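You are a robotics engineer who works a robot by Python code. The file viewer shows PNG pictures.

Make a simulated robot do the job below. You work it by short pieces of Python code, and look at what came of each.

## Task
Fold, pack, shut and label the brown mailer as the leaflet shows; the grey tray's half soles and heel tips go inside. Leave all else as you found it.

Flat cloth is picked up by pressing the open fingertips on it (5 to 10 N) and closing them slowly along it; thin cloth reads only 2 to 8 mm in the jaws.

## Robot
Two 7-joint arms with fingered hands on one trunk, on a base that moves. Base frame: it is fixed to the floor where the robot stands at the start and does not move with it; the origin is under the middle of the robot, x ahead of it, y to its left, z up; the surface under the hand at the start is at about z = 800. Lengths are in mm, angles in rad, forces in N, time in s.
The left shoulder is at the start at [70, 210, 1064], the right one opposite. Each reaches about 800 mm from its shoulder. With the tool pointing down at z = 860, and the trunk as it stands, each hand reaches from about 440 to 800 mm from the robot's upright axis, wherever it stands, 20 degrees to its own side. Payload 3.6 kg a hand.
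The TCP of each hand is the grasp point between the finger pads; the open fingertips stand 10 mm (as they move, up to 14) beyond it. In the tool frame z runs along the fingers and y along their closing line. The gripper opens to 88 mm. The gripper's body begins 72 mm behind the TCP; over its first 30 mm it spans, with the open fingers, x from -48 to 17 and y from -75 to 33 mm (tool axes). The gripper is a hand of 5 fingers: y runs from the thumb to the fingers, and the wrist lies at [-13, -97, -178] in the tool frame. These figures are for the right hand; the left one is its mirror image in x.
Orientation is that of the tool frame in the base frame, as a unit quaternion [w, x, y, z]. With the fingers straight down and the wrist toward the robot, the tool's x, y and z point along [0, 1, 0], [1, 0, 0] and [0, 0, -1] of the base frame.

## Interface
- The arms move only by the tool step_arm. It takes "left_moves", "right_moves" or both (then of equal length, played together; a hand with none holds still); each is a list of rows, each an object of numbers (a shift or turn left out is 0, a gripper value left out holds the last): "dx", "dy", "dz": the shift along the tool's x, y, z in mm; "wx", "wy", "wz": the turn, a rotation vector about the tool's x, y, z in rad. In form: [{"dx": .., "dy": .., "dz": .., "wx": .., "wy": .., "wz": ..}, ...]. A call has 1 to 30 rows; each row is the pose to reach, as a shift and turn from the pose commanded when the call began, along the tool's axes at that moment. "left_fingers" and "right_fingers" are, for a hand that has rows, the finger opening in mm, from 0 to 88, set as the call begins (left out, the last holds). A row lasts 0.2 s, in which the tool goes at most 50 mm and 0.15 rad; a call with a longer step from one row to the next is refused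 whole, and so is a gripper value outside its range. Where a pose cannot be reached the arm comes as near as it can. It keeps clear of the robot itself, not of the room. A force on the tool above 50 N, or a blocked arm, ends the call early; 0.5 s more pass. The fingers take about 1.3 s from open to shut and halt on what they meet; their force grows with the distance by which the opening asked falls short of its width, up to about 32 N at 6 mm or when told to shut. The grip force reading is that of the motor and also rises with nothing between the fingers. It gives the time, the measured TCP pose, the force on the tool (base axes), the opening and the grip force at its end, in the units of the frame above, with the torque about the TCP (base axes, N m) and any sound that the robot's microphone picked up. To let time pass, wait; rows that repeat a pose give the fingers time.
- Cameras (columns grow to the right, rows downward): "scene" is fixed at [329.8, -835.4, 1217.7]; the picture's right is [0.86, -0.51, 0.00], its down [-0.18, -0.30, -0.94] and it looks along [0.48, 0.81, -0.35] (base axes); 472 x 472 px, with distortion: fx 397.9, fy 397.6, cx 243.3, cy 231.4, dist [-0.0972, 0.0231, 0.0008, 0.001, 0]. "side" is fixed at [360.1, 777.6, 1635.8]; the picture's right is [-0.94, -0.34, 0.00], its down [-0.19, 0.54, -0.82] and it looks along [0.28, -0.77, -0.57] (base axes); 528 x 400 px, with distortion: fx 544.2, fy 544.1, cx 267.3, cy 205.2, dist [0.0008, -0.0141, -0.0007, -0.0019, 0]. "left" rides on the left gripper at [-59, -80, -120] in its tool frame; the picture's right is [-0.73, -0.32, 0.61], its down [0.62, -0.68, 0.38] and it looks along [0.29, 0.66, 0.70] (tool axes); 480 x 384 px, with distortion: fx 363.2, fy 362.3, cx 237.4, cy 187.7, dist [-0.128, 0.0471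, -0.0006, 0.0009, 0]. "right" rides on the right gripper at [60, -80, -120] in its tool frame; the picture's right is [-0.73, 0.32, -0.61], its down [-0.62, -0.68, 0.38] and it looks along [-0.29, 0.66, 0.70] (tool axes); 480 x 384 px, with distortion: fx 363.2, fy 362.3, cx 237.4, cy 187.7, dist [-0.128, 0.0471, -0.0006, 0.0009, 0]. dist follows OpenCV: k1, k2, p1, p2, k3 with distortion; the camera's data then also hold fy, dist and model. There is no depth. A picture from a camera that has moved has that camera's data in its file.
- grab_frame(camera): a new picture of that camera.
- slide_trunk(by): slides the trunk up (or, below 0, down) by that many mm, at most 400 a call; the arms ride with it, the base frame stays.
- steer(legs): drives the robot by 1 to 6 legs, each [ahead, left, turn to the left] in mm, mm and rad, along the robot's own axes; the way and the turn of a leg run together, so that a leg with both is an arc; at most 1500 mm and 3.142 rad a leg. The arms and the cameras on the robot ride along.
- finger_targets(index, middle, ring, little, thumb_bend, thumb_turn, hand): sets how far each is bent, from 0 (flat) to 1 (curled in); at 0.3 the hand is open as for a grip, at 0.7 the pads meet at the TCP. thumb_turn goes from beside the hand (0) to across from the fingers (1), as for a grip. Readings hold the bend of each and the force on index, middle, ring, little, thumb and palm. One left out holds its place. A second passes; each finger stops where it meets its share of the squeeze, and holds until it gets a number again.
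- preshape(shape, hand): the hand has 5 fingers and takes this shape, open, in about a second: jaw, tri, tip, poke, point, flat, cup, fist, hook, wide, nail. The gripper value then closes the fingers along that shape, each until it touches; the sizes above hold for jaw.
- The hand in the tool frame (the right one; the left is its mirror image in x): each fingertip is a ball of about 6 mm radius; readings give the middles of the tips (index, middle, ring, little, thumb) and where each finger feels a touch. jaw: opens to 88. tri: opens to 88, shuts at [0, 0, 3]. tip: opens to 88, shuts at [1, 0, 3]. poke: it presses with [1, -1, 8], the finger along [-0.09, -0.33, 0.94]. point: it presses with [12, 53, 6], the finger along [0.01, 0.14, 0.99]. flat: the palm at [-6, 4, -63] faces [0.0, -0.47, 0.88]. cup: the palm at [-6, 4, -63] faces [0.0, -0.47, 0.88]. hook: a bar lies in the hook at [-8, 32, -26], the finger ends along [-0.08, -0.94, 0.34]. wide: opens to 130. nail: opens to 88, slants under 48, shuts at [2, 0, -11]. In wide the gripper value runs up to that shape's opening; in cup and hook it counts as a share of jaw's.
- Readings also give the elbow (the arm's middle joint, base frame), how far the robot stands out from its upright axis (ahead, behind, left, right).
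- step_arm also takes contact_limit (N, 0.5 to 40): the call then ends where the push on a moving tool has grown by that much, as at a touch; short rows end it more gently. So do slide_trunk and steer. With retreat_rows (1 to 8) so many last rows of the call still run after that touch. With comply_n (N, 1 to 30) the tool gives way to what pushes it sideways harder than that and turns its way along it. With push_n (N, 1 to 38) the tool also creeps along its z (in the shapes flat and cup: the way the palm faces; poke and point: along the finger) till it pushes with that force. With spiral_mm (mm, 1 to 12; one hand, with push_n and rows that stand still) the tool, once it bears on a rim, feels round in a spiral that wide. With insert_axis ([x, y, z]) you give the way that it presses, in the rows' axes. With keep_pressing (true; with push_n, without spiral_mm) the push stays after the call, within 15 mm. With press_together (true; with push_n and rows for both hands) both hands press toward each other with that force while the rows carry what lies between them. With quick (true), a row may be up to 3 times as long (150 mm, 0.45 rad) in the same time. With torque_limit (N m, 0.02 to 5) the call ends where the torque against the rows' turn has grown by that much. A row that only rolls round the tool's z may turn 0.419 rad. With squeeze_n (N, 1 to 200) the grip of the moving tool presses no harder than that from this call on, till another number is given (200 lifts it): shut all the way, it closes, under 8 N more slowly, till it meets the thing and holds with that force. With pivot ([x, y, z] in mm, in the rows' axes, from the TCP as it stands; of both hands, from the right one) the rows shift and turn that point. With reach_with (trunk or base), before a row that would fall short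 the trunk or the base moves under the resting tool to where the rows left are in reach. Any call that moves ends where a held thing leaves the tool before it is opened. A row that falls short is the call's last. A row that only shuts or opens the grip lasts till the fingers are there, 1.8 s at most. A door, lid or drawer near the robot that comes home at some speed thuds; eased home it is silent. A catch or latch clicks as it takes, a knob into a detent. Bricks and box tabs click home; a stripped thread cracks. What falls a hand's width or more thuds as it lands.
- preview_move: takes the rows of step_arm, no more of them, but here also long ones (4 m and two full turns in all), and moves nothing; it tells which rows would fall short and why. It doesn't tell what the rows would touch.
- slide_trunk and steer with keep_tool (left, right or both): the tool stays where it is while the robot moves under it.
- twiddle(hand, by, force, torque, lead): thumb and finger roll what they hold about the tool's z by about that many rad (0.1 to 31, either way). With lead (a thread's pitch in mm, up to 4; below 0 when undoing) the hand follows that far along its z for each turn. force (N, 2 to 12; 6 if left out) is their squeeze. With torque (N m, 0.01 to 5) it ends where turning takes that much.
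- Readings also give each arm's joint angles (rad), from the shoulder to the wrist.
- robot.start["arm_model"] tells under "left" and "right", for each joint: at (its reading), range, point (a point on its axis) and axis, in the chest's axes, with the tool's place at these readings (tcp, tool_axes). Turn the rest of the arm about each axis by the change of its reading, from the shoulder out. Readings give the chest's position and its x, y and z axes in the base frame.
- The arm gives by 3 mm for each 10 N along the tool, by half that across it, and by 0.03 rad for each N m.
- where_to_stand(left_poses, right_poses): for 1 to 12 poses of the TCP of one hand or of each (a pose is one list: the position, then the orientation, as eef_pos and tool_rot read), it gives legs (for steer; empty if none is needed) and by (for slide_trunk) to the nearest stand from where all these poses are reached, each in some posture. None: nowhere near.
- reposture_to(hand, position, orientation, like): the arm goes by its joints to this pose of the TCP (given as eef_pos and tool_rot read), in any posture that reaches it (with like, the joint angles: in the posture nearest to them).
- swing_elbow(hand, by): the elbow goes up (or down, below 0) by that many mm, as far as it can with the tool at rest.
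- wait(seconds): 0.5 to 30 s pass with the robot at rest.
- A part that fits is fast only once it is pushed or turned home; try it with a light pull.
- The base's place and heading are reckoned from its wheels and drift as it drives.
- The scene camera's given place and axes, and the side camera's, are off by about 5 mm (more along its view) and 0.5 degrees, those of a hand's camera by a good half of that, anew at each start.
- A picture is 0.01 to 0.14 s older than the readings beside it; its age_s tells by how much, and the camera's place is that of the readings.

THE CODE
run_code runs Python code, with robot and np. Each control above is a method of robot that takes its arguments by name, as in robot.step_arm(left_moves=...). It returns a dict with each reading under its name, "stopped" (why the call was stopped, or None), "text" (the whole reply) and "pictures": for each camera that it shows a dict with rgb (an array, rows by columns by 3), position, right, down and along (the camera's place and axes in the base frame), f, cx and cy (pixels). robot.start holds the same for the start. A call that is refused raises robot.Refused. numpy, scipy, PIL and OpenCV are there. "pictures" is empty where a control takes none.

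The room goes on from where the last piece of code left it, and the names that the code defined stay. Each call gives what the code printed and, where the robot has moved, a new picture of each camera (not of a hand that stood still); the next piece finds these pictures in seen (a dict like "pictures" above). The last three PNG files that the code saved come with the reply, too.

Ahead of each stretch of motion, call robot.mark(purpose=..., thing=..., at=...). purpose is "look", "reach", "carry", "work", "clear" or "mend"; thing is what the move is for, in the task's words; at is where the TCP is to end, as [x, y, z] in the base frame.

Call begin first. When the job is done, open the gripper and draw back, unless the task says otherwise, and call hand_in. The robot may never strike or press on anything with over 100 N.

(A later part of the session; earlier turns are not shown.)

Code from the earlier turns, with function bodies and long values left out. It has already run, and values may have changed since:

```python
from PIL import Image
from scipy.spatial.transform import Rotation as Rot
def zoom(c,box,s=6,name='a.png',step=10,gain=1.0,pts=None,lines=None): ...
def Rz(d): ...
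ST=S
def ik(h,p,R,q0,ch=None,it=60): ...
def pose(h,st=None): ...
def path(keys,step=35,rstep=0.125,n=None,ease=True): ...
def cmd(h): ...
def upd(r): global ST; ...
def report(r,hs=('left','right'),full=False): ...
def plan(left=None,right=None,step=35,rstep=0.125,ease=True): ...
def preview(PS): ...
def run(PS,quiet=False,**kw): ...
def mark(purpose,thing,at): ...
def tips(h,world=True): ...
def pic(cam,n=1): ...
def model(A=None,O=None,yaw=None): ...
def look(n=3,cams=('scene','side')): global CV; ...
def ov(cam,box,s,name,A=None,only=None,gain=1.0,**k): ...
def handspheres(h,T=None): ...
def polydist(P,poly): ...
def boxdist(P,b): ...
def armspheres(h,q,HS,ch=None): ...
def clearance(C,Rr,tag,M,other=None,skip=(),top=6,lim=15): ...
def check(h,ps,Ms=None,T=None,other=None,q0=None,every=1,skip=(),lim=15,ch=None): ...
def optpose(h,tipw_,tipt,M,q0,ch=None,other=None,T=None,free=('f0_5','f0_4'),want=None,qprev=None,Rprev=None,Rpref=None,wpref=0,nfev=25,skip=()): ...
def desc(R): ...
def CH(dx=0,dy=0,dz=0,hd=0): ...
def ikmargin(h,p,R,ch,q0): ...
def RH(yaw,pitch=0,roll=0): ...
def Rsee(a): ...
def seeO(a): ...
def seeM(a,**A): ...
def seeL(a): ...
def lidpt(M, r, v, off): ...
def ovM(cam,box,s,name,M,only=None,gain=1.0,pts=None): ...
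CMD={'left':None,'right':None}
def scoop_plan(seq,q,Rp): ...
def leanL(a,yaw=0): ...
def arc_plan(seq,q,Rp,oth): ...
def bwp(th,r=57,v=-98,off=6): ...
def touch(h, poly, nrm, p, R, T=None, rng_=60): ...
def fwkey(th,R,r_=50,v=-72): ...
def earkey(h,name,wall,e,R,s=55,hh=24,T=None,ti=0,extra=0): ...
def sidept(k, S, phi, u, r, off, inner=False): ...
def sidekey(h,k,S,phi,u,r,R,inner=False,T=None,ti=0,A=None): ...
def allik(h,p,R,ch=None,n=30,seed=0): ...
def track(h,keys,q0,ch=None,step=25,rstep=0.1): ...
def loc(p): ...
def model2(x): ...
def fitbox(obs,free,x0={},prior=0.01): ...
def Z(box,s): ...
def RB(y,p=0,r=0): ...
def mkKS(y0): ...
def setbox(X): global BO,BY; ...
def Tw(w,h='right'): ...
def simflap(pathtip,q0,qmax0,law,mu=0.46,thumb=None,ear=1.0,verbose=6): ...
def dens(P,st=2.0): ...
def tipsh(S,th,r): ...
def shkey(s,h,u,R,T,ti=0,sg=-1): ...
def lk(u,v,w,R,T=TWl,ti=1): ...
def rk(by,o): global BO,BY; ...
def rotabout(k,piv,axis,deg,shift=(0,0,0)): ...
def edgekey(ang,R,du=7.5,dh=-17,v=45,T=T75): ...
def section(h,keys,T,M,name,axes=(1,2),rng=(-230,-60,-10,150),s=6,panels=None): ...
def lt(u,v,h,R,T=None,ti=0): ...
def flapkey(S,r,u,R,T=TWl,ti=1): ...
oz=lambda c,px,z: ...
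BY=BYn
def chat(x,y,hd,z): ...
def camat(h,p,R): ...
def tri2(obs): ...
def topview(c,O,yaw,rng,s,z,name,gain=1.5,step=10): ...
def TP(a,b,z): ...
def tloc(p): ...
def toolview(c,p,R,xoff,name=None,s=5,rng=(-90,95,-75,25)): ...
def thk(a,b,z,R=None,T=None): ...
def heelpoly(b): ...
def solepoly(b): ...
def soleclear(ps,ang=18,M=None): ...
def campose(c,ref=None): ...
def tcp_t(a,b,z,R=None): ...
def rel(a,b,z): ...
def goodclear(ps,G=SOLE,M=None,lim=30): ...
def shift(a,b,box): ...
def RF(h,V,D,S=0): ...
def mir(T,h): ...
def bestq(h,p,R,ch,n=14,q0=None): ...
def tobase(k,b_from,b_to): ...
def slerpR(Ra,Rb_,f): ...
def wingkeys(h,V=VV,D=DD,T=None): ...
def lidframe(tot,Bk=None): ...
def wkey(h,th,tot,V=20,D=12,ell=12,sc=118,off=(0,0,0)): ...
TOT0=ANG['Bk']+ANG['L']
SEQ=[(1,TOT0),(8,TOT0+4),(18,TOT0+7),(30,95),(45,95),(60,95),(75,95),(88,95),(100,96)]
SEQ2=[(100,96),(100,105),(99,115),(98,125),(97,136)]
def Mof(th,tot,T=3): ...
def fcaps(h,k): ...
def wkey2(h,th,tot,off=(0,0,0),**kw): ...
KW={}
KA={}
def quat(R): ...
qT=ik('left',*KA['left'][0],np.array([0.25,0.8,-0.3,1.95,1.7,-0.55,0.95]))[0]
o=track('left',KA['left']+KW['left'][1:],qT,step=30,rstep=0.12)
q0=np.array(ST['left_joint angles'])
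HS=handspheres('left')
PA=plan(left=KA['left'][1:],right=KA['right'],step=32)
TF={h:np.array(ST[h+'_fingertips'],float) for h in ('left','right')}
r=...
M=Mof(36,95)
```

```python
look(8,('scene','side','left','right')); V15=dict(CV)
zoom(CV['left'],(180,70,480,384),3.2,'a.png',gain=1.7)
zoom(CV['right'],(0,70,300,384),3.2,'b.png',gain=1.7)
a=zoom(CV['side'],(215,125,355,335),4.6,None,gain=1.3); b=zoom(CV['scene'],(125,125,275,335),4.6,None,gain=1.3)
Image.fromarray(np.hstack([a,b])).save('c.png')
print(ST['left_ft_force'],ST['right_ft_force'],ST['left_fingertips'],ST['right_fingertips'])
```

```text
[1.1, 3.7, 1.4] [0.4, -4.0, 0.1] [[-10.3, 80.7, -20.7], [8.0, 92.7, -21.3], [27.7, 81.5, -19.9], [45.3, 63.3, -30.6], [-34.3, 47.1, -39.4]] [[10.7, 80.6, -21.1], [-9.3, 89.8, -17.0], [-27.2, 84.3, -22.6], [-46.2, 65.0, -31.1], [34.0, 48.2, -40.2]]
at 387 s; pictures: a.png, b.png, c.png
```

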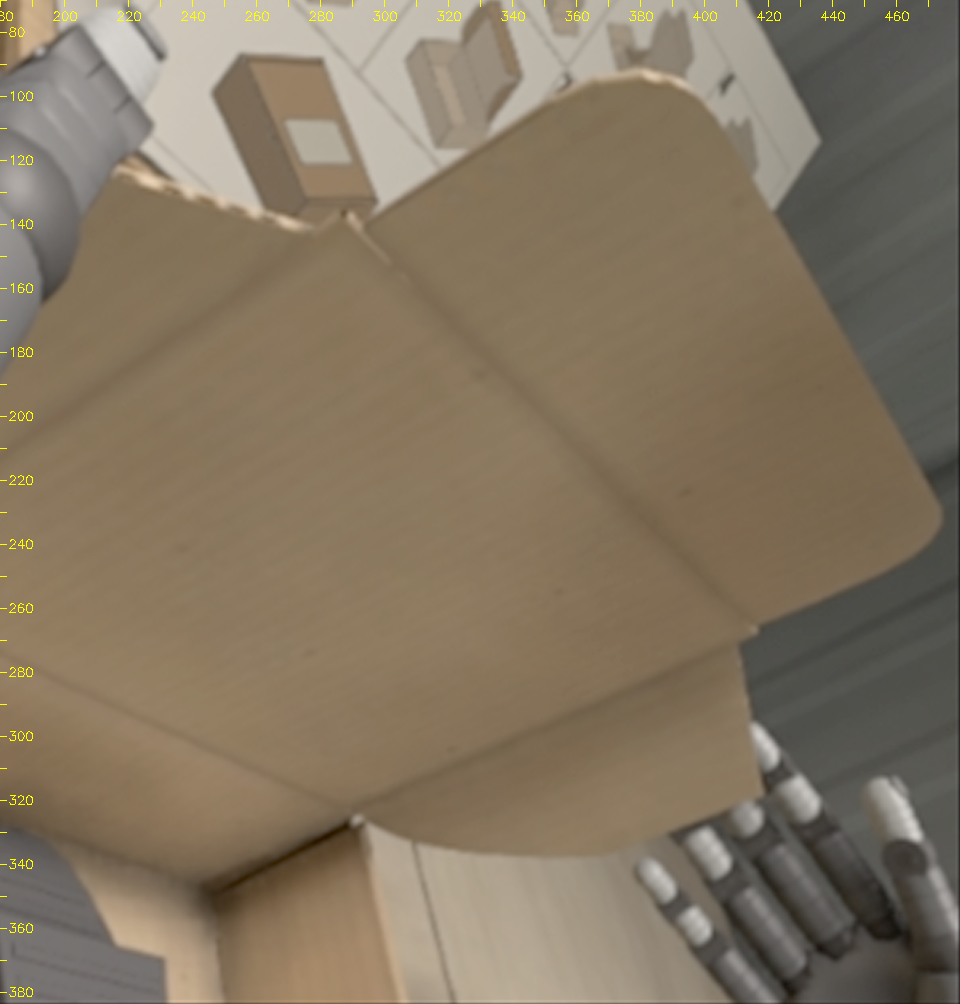

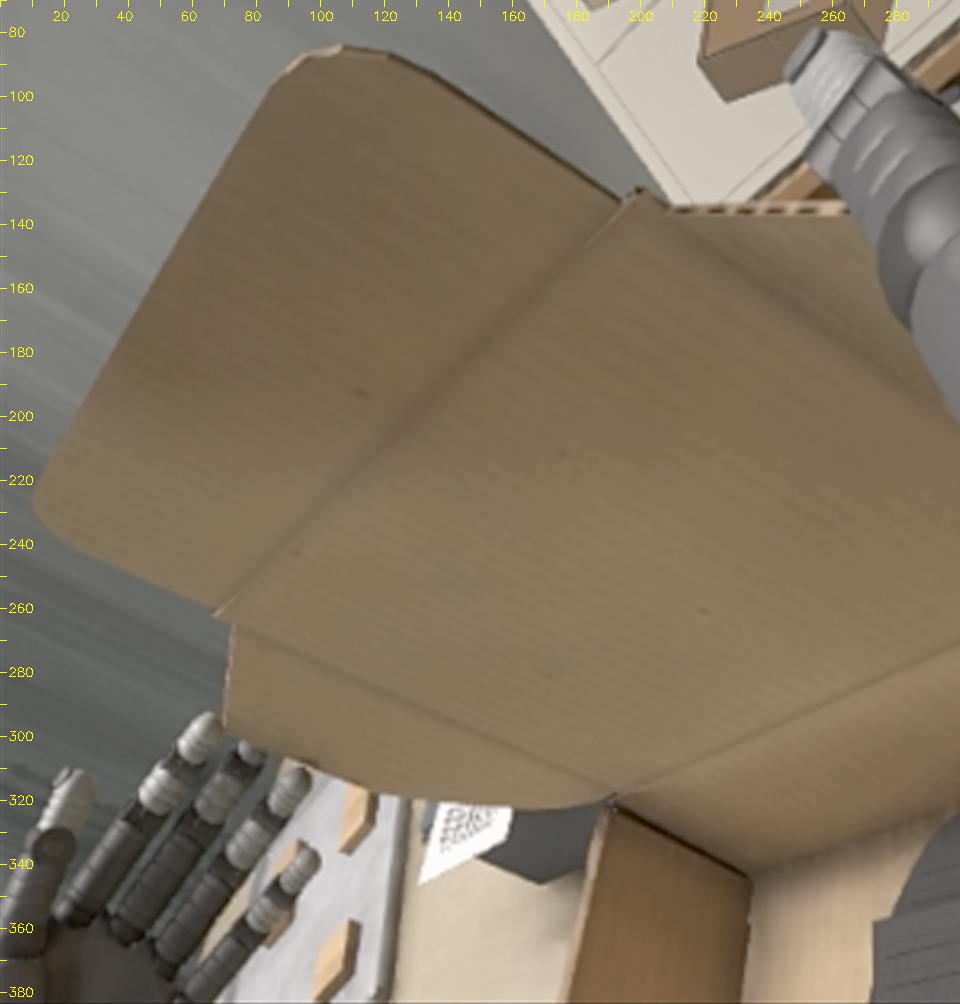

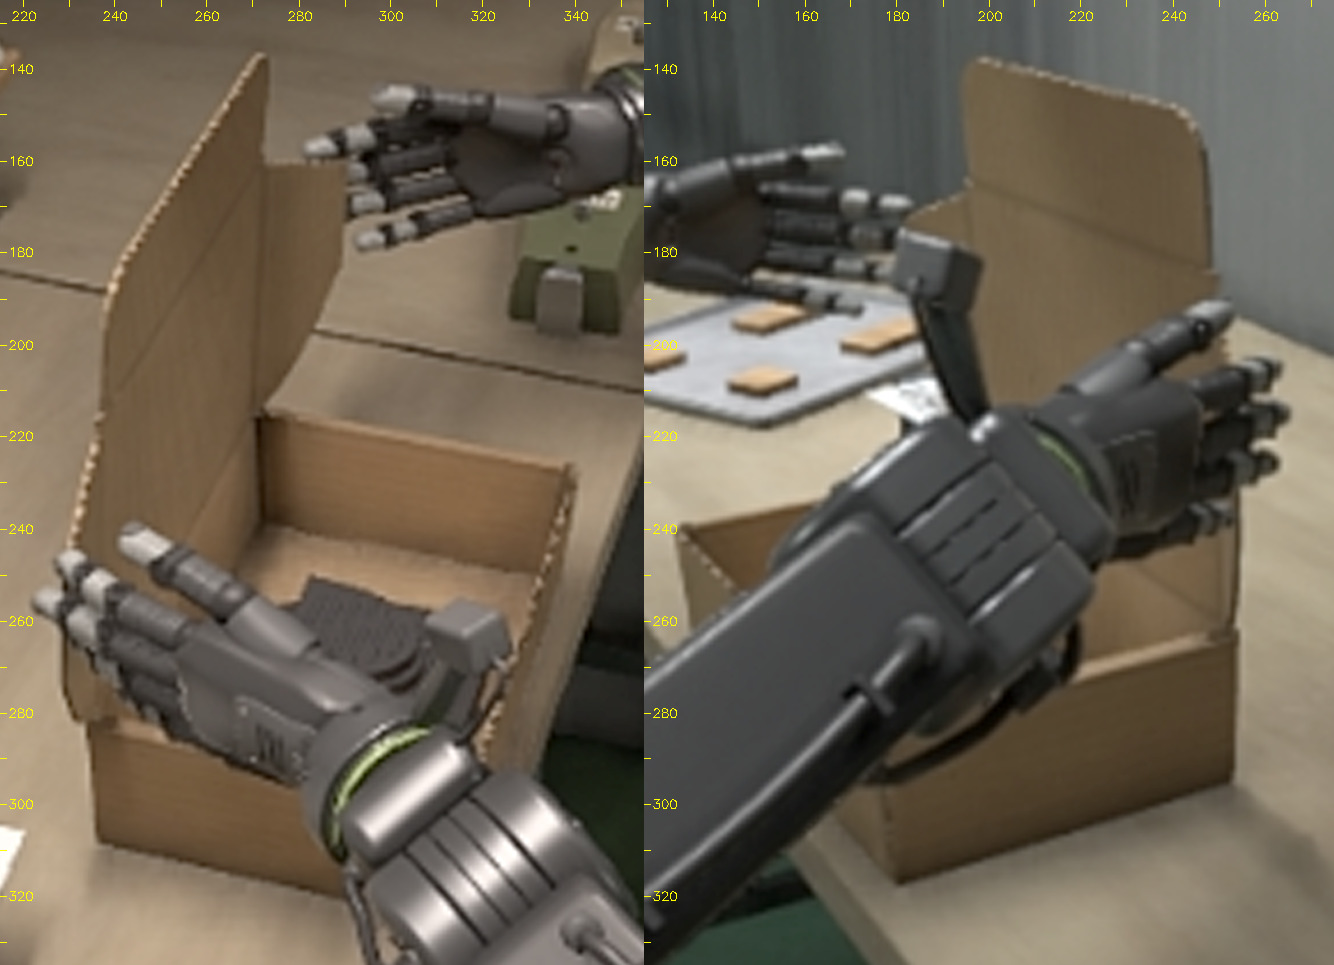

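```python
zl_=Z((180,70),3.2); zr_=Z((0,70),3.2); zs_=Z((215,125),4.6); zc_=lambda x,y: Z((125,125),4.6)(x-644,y)
obs=[('left','wr',5,zl_(762,794)),('left','L',1,zl_(345,212)),('left','L',2,zl_(758,630)),('left','Bk',2,zl_(360,819)),
('right','wl',5,zr_(224,724)),('right','L',1,zr_(215,614)),('right','L',2,zr_(640,190)),('right','Bk',1,zr_(612,799)),
('side','F',2,zs_(574,468)),('side','base',1,zs_(97,843)),('side','wr',5,zs_(345,165)),('scene','base',3,zc_(898,884)),('scene','base',2,zc_(1232,782)),('scene','F',1,zc_(678,527))]
X=fitbox(obs,['x','y','yaw','L','wl','wr','Bk'],x0={'L':8,'wl':15,'wr':25},prior=0.05)
M=model2(X); ovM('left',(180,70,480,384),3.2,'a.png',M,only=('wl','wr','L','T','Bk'),gain=1.7); ovM('right',(0,70,300,384),3.2,'b.png',M,only=('wl','wr','L','T','Bk'),gain=1.7); ovM('side',(215,125,355,335),4.6,'c.png',M,gain=1.3)
setbox(X)
for h in ('left','right'):
    p,R=pose(h); print(h,[None if t is None else loc(p+R@np.array(t)).round(1) for t in ST[h+'_touch']],[loc(t).round(1) for t in tips(h)[:4]]); print('   edge',loc(M['w'+h[0]][4]).round(1),loc(M['w'+h[0]][5]).round(1))
```

```text
{'x': 547.2, 'y': -100.6, 'yaw': 2.6, 'L': 7.0, 'wl': 6.7, 'wr': 29.9, 'Bk': 86.0}
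[[0.7, -0.2], [0.3, -0.3], [0.2, -0.3], [0.4, -0.9], [0.2, 0.1], [0.2, 0.3], [0.4, 0.3], [-0.1, 0.1], [-0.2, 0.1], [0.2, -0.8], [0.2, -0.4], [-0.2, -0.5], [-0.2, -1.3], [-0.1, -0.0]]
left [array([151.7, 173.2, 201. ]), array([155.5, 174.6, 184.7]), None, None, None] [array([149.7, 174.1, 205.5]), array([159. , 176.5, 185.8]), array([145.6, 173.5, 167.7]), array([123.9, 181.3, 152.9])]
   edge [157.6 175.6 141.9] [154.4 175.6 200.8]
right [None, None, array([ 136.9, -172.4,  168.2]), None, None] [array([ 151. , -167.2,  204.5]), array([ 157.9, -164.5,  183.3]), array([ 149.2, -169.2,  166.5]), array([ 126.4, -174.7,  150.4])]
   edge [ 134.3 -167.9  140.6] [ 131.2 -167.9  199.5]
at 387 s; pictures: a.png, b.png, c.png
```

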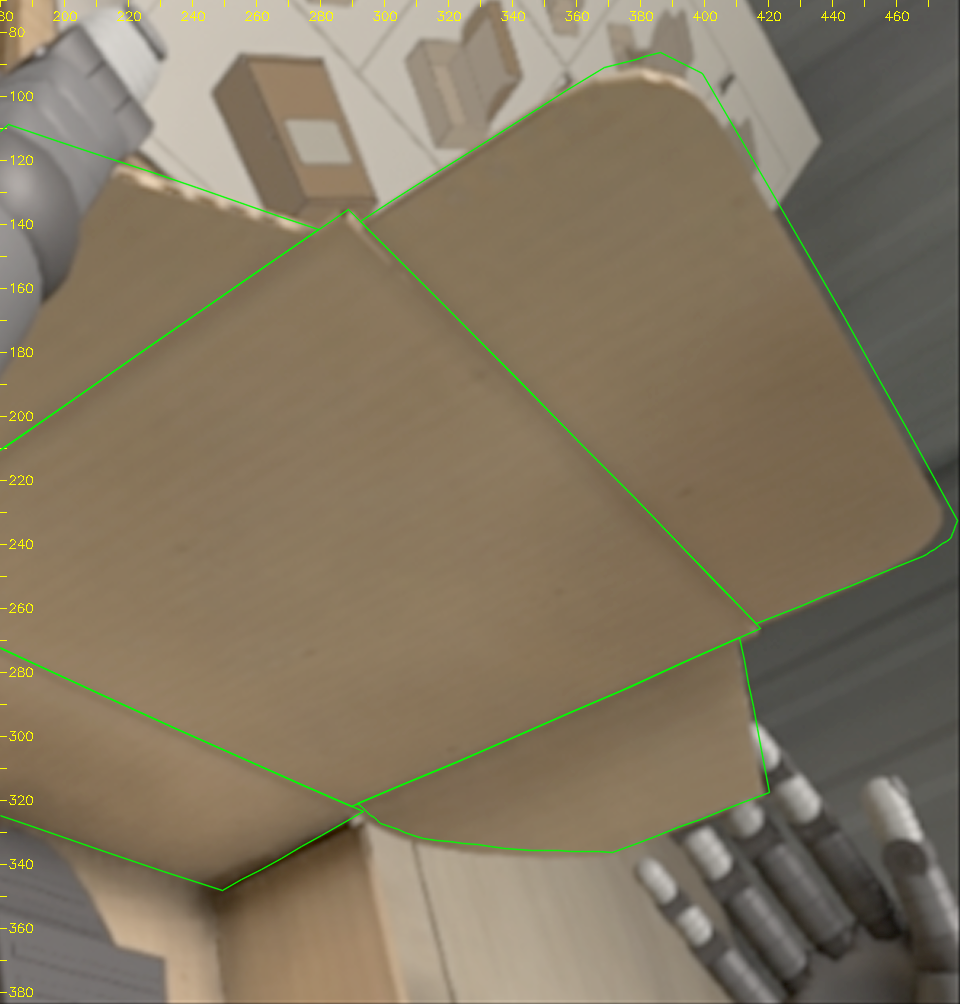

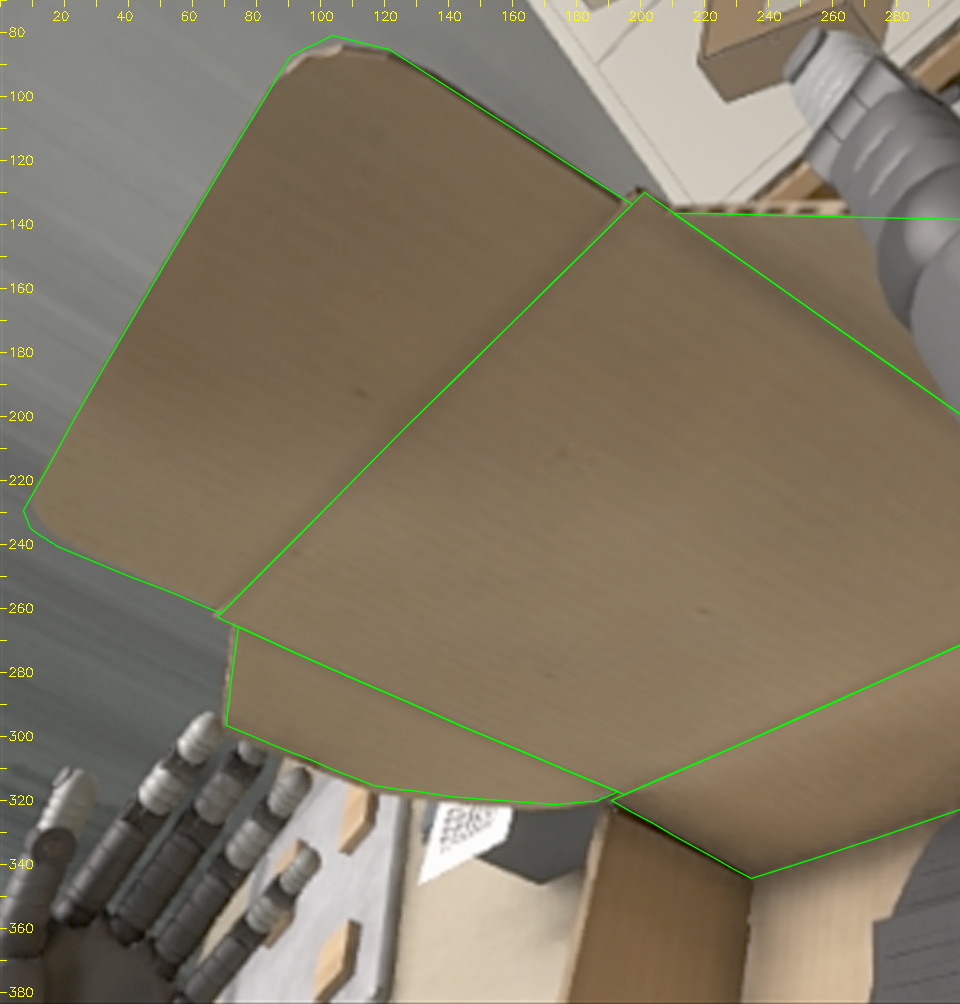

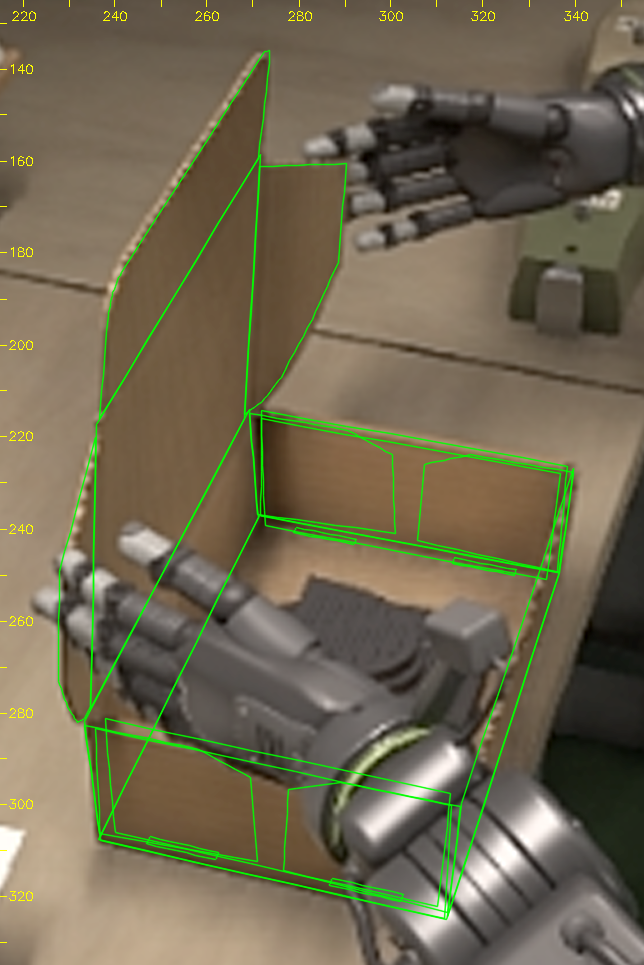

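```python
r=upd(robot.wait(seconds=1.0)); report(r)
for h in ('left','right'): print(h,Rz(-BY)@np.array(r[h+'_mean force']),r[h+'_ft_torque'],r[h+'_bend'])
a1=pic('right',3); print(shift(V15['right'],a1,(55,250,130,330)),shift(V15['left'],pic('left',3),(370,260,440,340)))
```

```text
t 388.1 stopped None [] {'left_mean force': [0.51, 4.69, 0.97], 'left_touch': [None, [10.0, 81.6, -16.4], [27.9, 82.9, -15.0], None, None], 'right_mean force': [0.31, -3.17, 0.22], 'right_touch': [None, None, [-28.2, 66.6, -30.4], [-46.7, 68.0, -28.2], None]}
  left [613.1, 44.6, 1007.4] F [0.4, 3.8, -0.1] w 0.0 ff [0.0, 3.8, 0.6, 0.0, 0.0, 0.0]  err [-2.7  4.1  0.6] 0.9deg q [0.11, 0.95, -0.39, 2.07, 1.37, -0.21, 1.2]
  right [626.4, -231.2, 1007.0] F [0.6, -3.7, 0.7] w 80.6 ff [0.0, 0.1, 3.0, 1.2, 0.0, 0.0]  err [-0.6 -2.  -0.7] 0.5deg q [0.19, 0.79, -0.35, 1.95, 1.65, -0.44, 0.86]
left [0.7 4.7 1. ] [0.13, -0.02, 0.35] [0.0, 0.01, 0.0, 0.0, 0.7, 0.0]
right [ 0.2 -3.2  0.2] [-0.14, -0.01, -0.2] [0.0, 0.0, 0.02, 0.0, 0.7, 0.0]
(array([-0.2,  1.5], dtype=float32), 0.955) (array([1.3, 0.7], dtype=float32), 0.891)
at 388 s; pictures: scene, left, side
```

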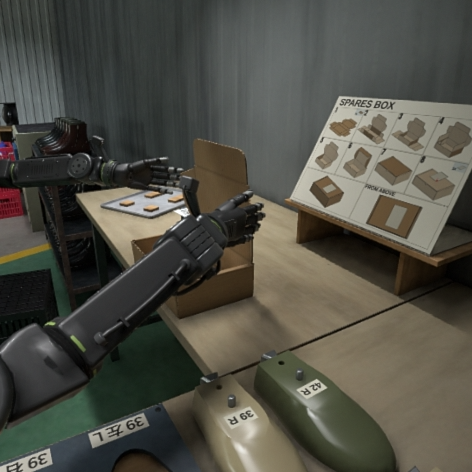

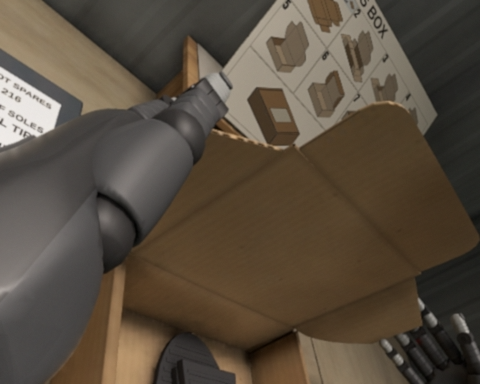

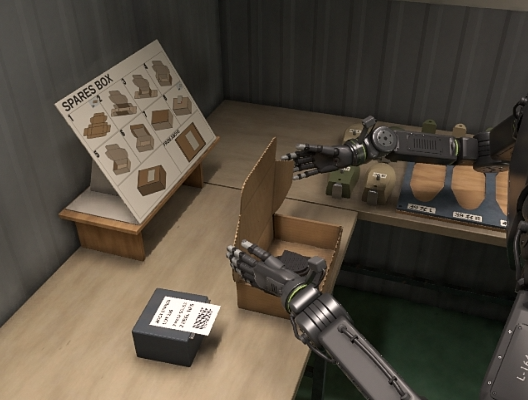

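```python
look(8,('scene','side','left','right')); V16=dict(CV)
ov('left',(180,70,480,384),3.2,'a.png',only=('wl','wr','L','Bk'),gain=1.7)
ov('right',(0,70,300,384),3.2,'b.png',only=('wl','wr','L','Bk'),gain=1.7)
a=zoom(CV['side'],(215,125,355,335),4.6,None,gain=1.3); b=zoom(CV['scene'],(125,125,275,335),4.6,None,gain=1.3)
Image.fromarray(np.hstack([a,b])).save('c.png')
print(ST['t'],ST['left_fingertips'],ST['right_fingertips'])
```

```text
388.1 [[-10.3, 80.7, -20.7], [9.1, 88.1, -14.6], [27.7, 81.5, -19.9], [45.3, 63.3, -30.6], [-34.3, 47.1, -39.4]] [[10.7, 80.6, -21.1], [-9.5, 89.5, -16.9], [-26.9, 81.2, -19.6], [-46.0, 65.1, -31.7], [34.0, 48.2, -40.2]]
at 388 s; pictures: a.png, b.png, c.png
```

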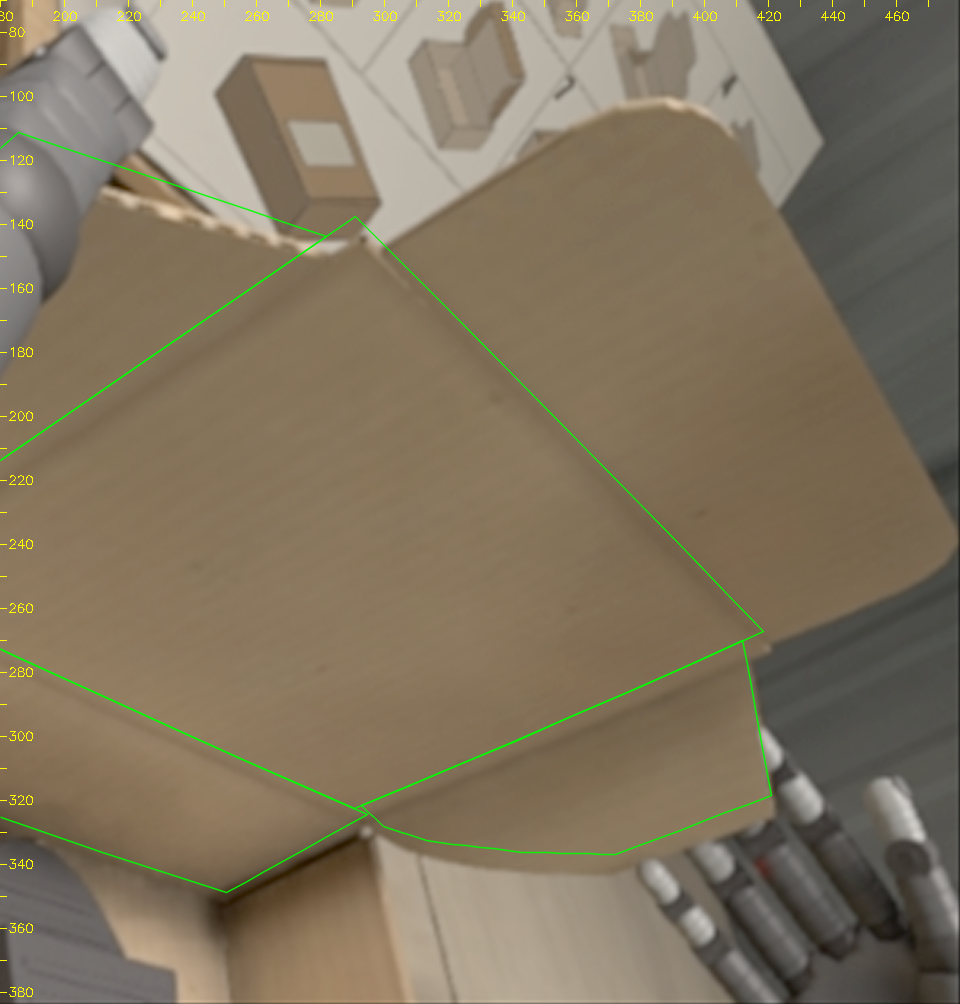

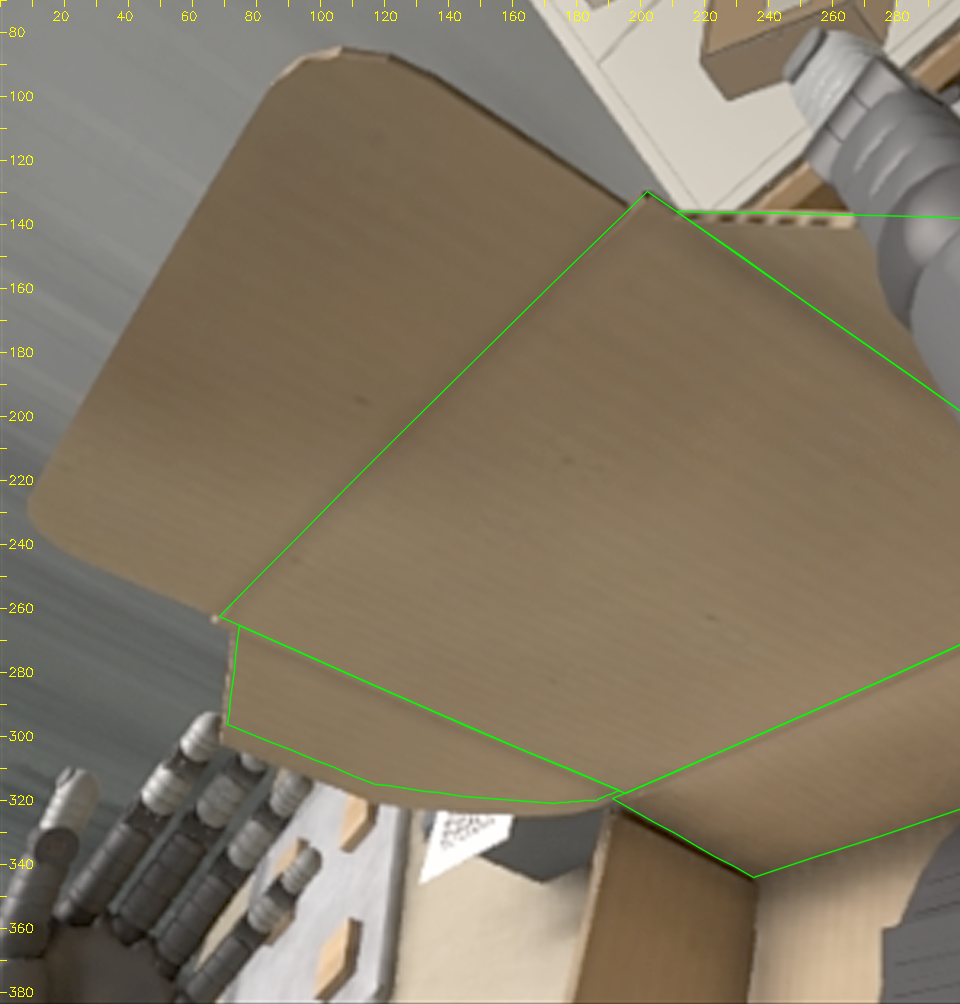

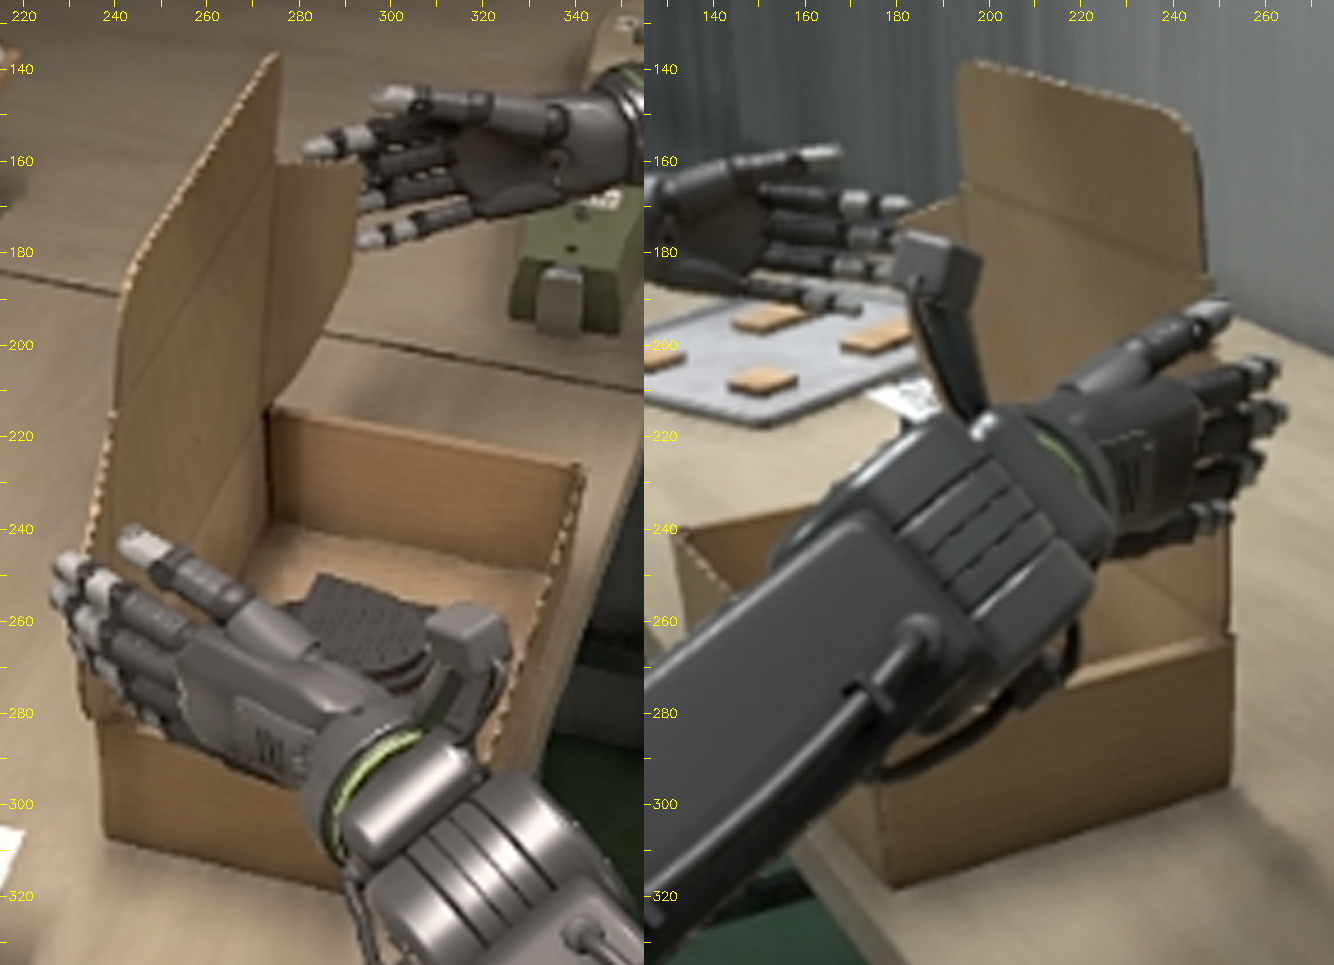

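```python
obs=[('left','wr',5,zl_(775,818)),('left','L',1,zl_(362,240)),('left','L',2,zl_(768,648)),('left','Bk',2,zl_(368,831)),
('right','wl',5,zr_(221,742)),('right','L',1,zr_(215,620)),('right','L',2,zr_(647,195)),('right','Bk',1,zr_(613,806)),
('side','F',2,zs_(583,467)),('side','base',1,zs_(106,837)),('side','wr',5,zs_(359,167)),('scene','base',3,zc_(895,888)),('scene','base',2,zc_(1230,785)),('scene','F',1,zc_(675,530))]
X=fitbox(obs,['x','y','yaw','L','wl','wr','Bk'],prior=0.05); setbox(X); M=model()
for h in ('left','right'):
    p,R=pose(h); print(h,[None if t is None else loc(p+R@np.array(t)).round(1) for t in ST[h+'_touch']],[loc(t).round(1) for t in tips(h)[:4]]); print('   edge',loc(M['w'+h[0]][4]).round(1),loc(M['w'+h[0]][5]).round(1))
ov('left',(180,70,480,384),3.2,'a.png',only=('wl','wr','L','Bk'),gain=1.7)
```

```text
{'x': 544.4, 'y': -103.4, 'yaw': 2.6, 'L': 6.7, 'wl': 10.5, 'wr': 33.4, 'Bk': 86.5}
[[0.6, -0.3], [0.7, -0.3], [0.4, -0.3], [0.5, -0.7], [0.1, -0.0], [0.1, 0.4], [0.4, 0.1], [0.2, -0.1], [-0.6, -0.1], [-0.0, -0.1], [0.3, -0.4], [-0.4, -0.3], [-0.2, -1.0], [-0.3, -0.1]]
left [None, array([151.3, 173.6, 184.1]), array([150.4, 172.5, 166.1]), None, None] [array([152.5, 177.7, 204.4]), array([158.1, 172.9, 184. ]), array([148.3, 177.1, 166.6]), array([126.5, 184.8, 151.8])]
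   edge [152.6 175.  141.6] [149.3 175.  200.5]
right [None, None, array([ 133. , -171.4,  167.6]), array([ 132.2, -169.5,  149. ]), None] [array([ 153.6, -164.3,  204. ]), array([ 160.1, -161.5,  182.7]), array([ 149.1, -162.9,  166.6]), array([ 128.9, -172.5,  150.2])]
   edge [ 130.2 -165.9  140.4] [ 126.9 -165.9  199.3]
at 388 s; pictures: a.png
```

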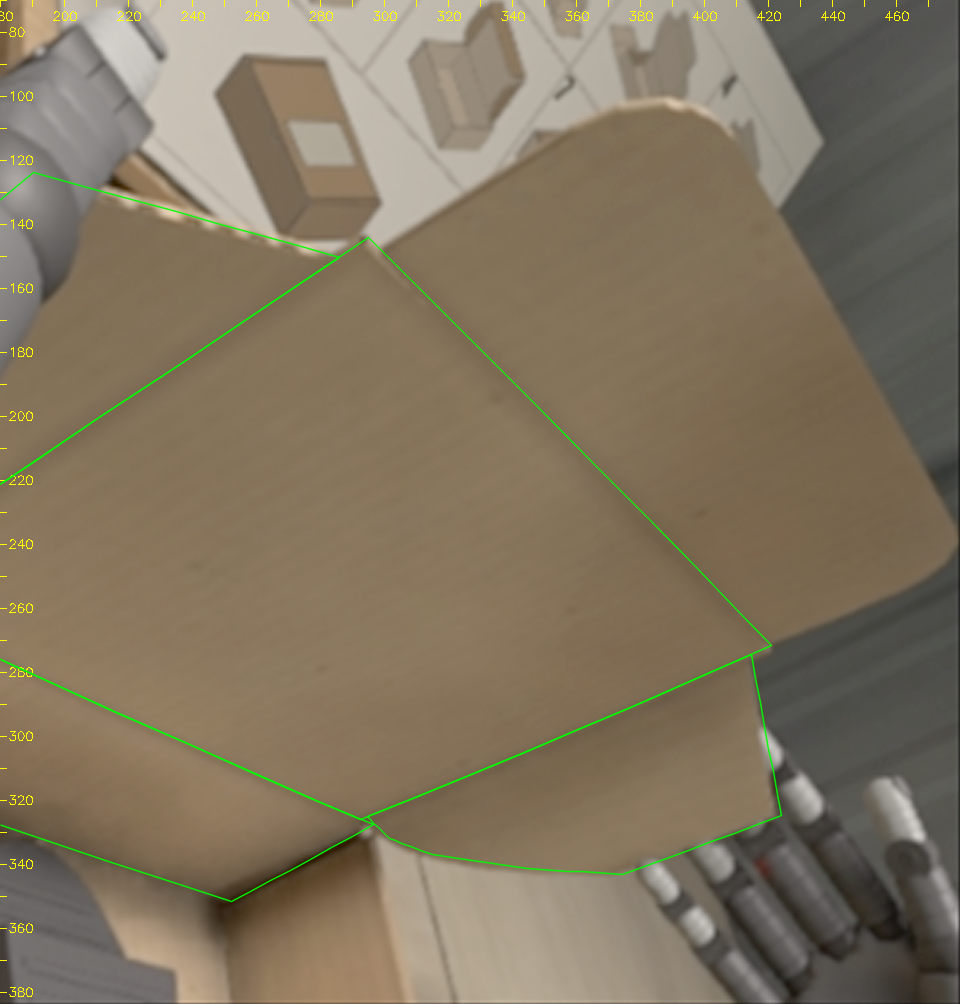

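```python
def dB(h,du,dv,dw=0,k=None):
    k=k or cmd(h); s=1 if h=='left' else -1; return (k[0]+Rz(BY)@np.array([du,s*dv,dw]),k[1])
def state():
    for h in ('left','right'):
        p,R=pose(h); print(h,'F',(Rz(-BY)@np.array(ST[h+'_ft_force'])).round(1),'touch',[None if t is None else loc(p+R@np.array(t)).round(0).tolist() for t in ST.get(h+'_touch',[None]*5)],'mid',loc(tips(h)[1]).round(1))
def views():
    look(4,('scene','side','left','right'))
    ov('left',(150,70,480,384),3,'a.png',only=('wl','wr','L','Bk'),gain=1.7)
    ov('right',(0,70,330,384),3,'b.png',only=('wl','wr','L','Bk'),gain=1.7)
    a=zoom(CV['side'],(215,125,365,335),4.6,None,gain=1.3); b=zoom(CV['scene'],(120,125,275,335),4.6,None,gain=1.3)
    Image.fromarray(np.hstack([a,b])).save('c.png')
ST['left_touch']=ST['right_touch']=[None]*5
r=run({'left':[dB('left',-3,-2),dB('left',-7,-4),dB('left',-11,-6.5),dB('left',-15,-9),dB('left',-18,-11)]})
state(); views()
```

```text
t 389.9 stopped None [] {'left_touch': [None, [8.8, 80.7, -15.4], [26.6, 82.3, -14.7], None, None], 'right_touch': [None, None, [-26.5, 65.5, -28.8], [-46.1, 64.9, -26.6], None], "left joints allow a turn about the tool's z of": [1.92, -2.618]}
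  left [596.8, 31.6, 1005.0] F [-1.0, 5.3, 1.4] w 0.0 ff [0.1, 2.3, 3.9, 0.0, 0.0, 0.0]  err [-1.5  2.9 -1.8] 1.3deg q [0.02, 0.87, -0.32, 2.13, 1.18, -0.27, 1.32]
left F [-0.8  5.3  1.4] touch [None, [134.0, 161.0, 183.0], [133.0, 160.0, 165.0], None, None] mid [139.9 161.2 182.2]
right F [-0. -3.  0.] touch [None, None, [132.0, -170.0, 170.0], [129.0, -168.0, 151.0], None] mid [ 160.  -161.1  184. ]
at 390 s; pictures: scene, left, side, a.png, b.png, c.png
```

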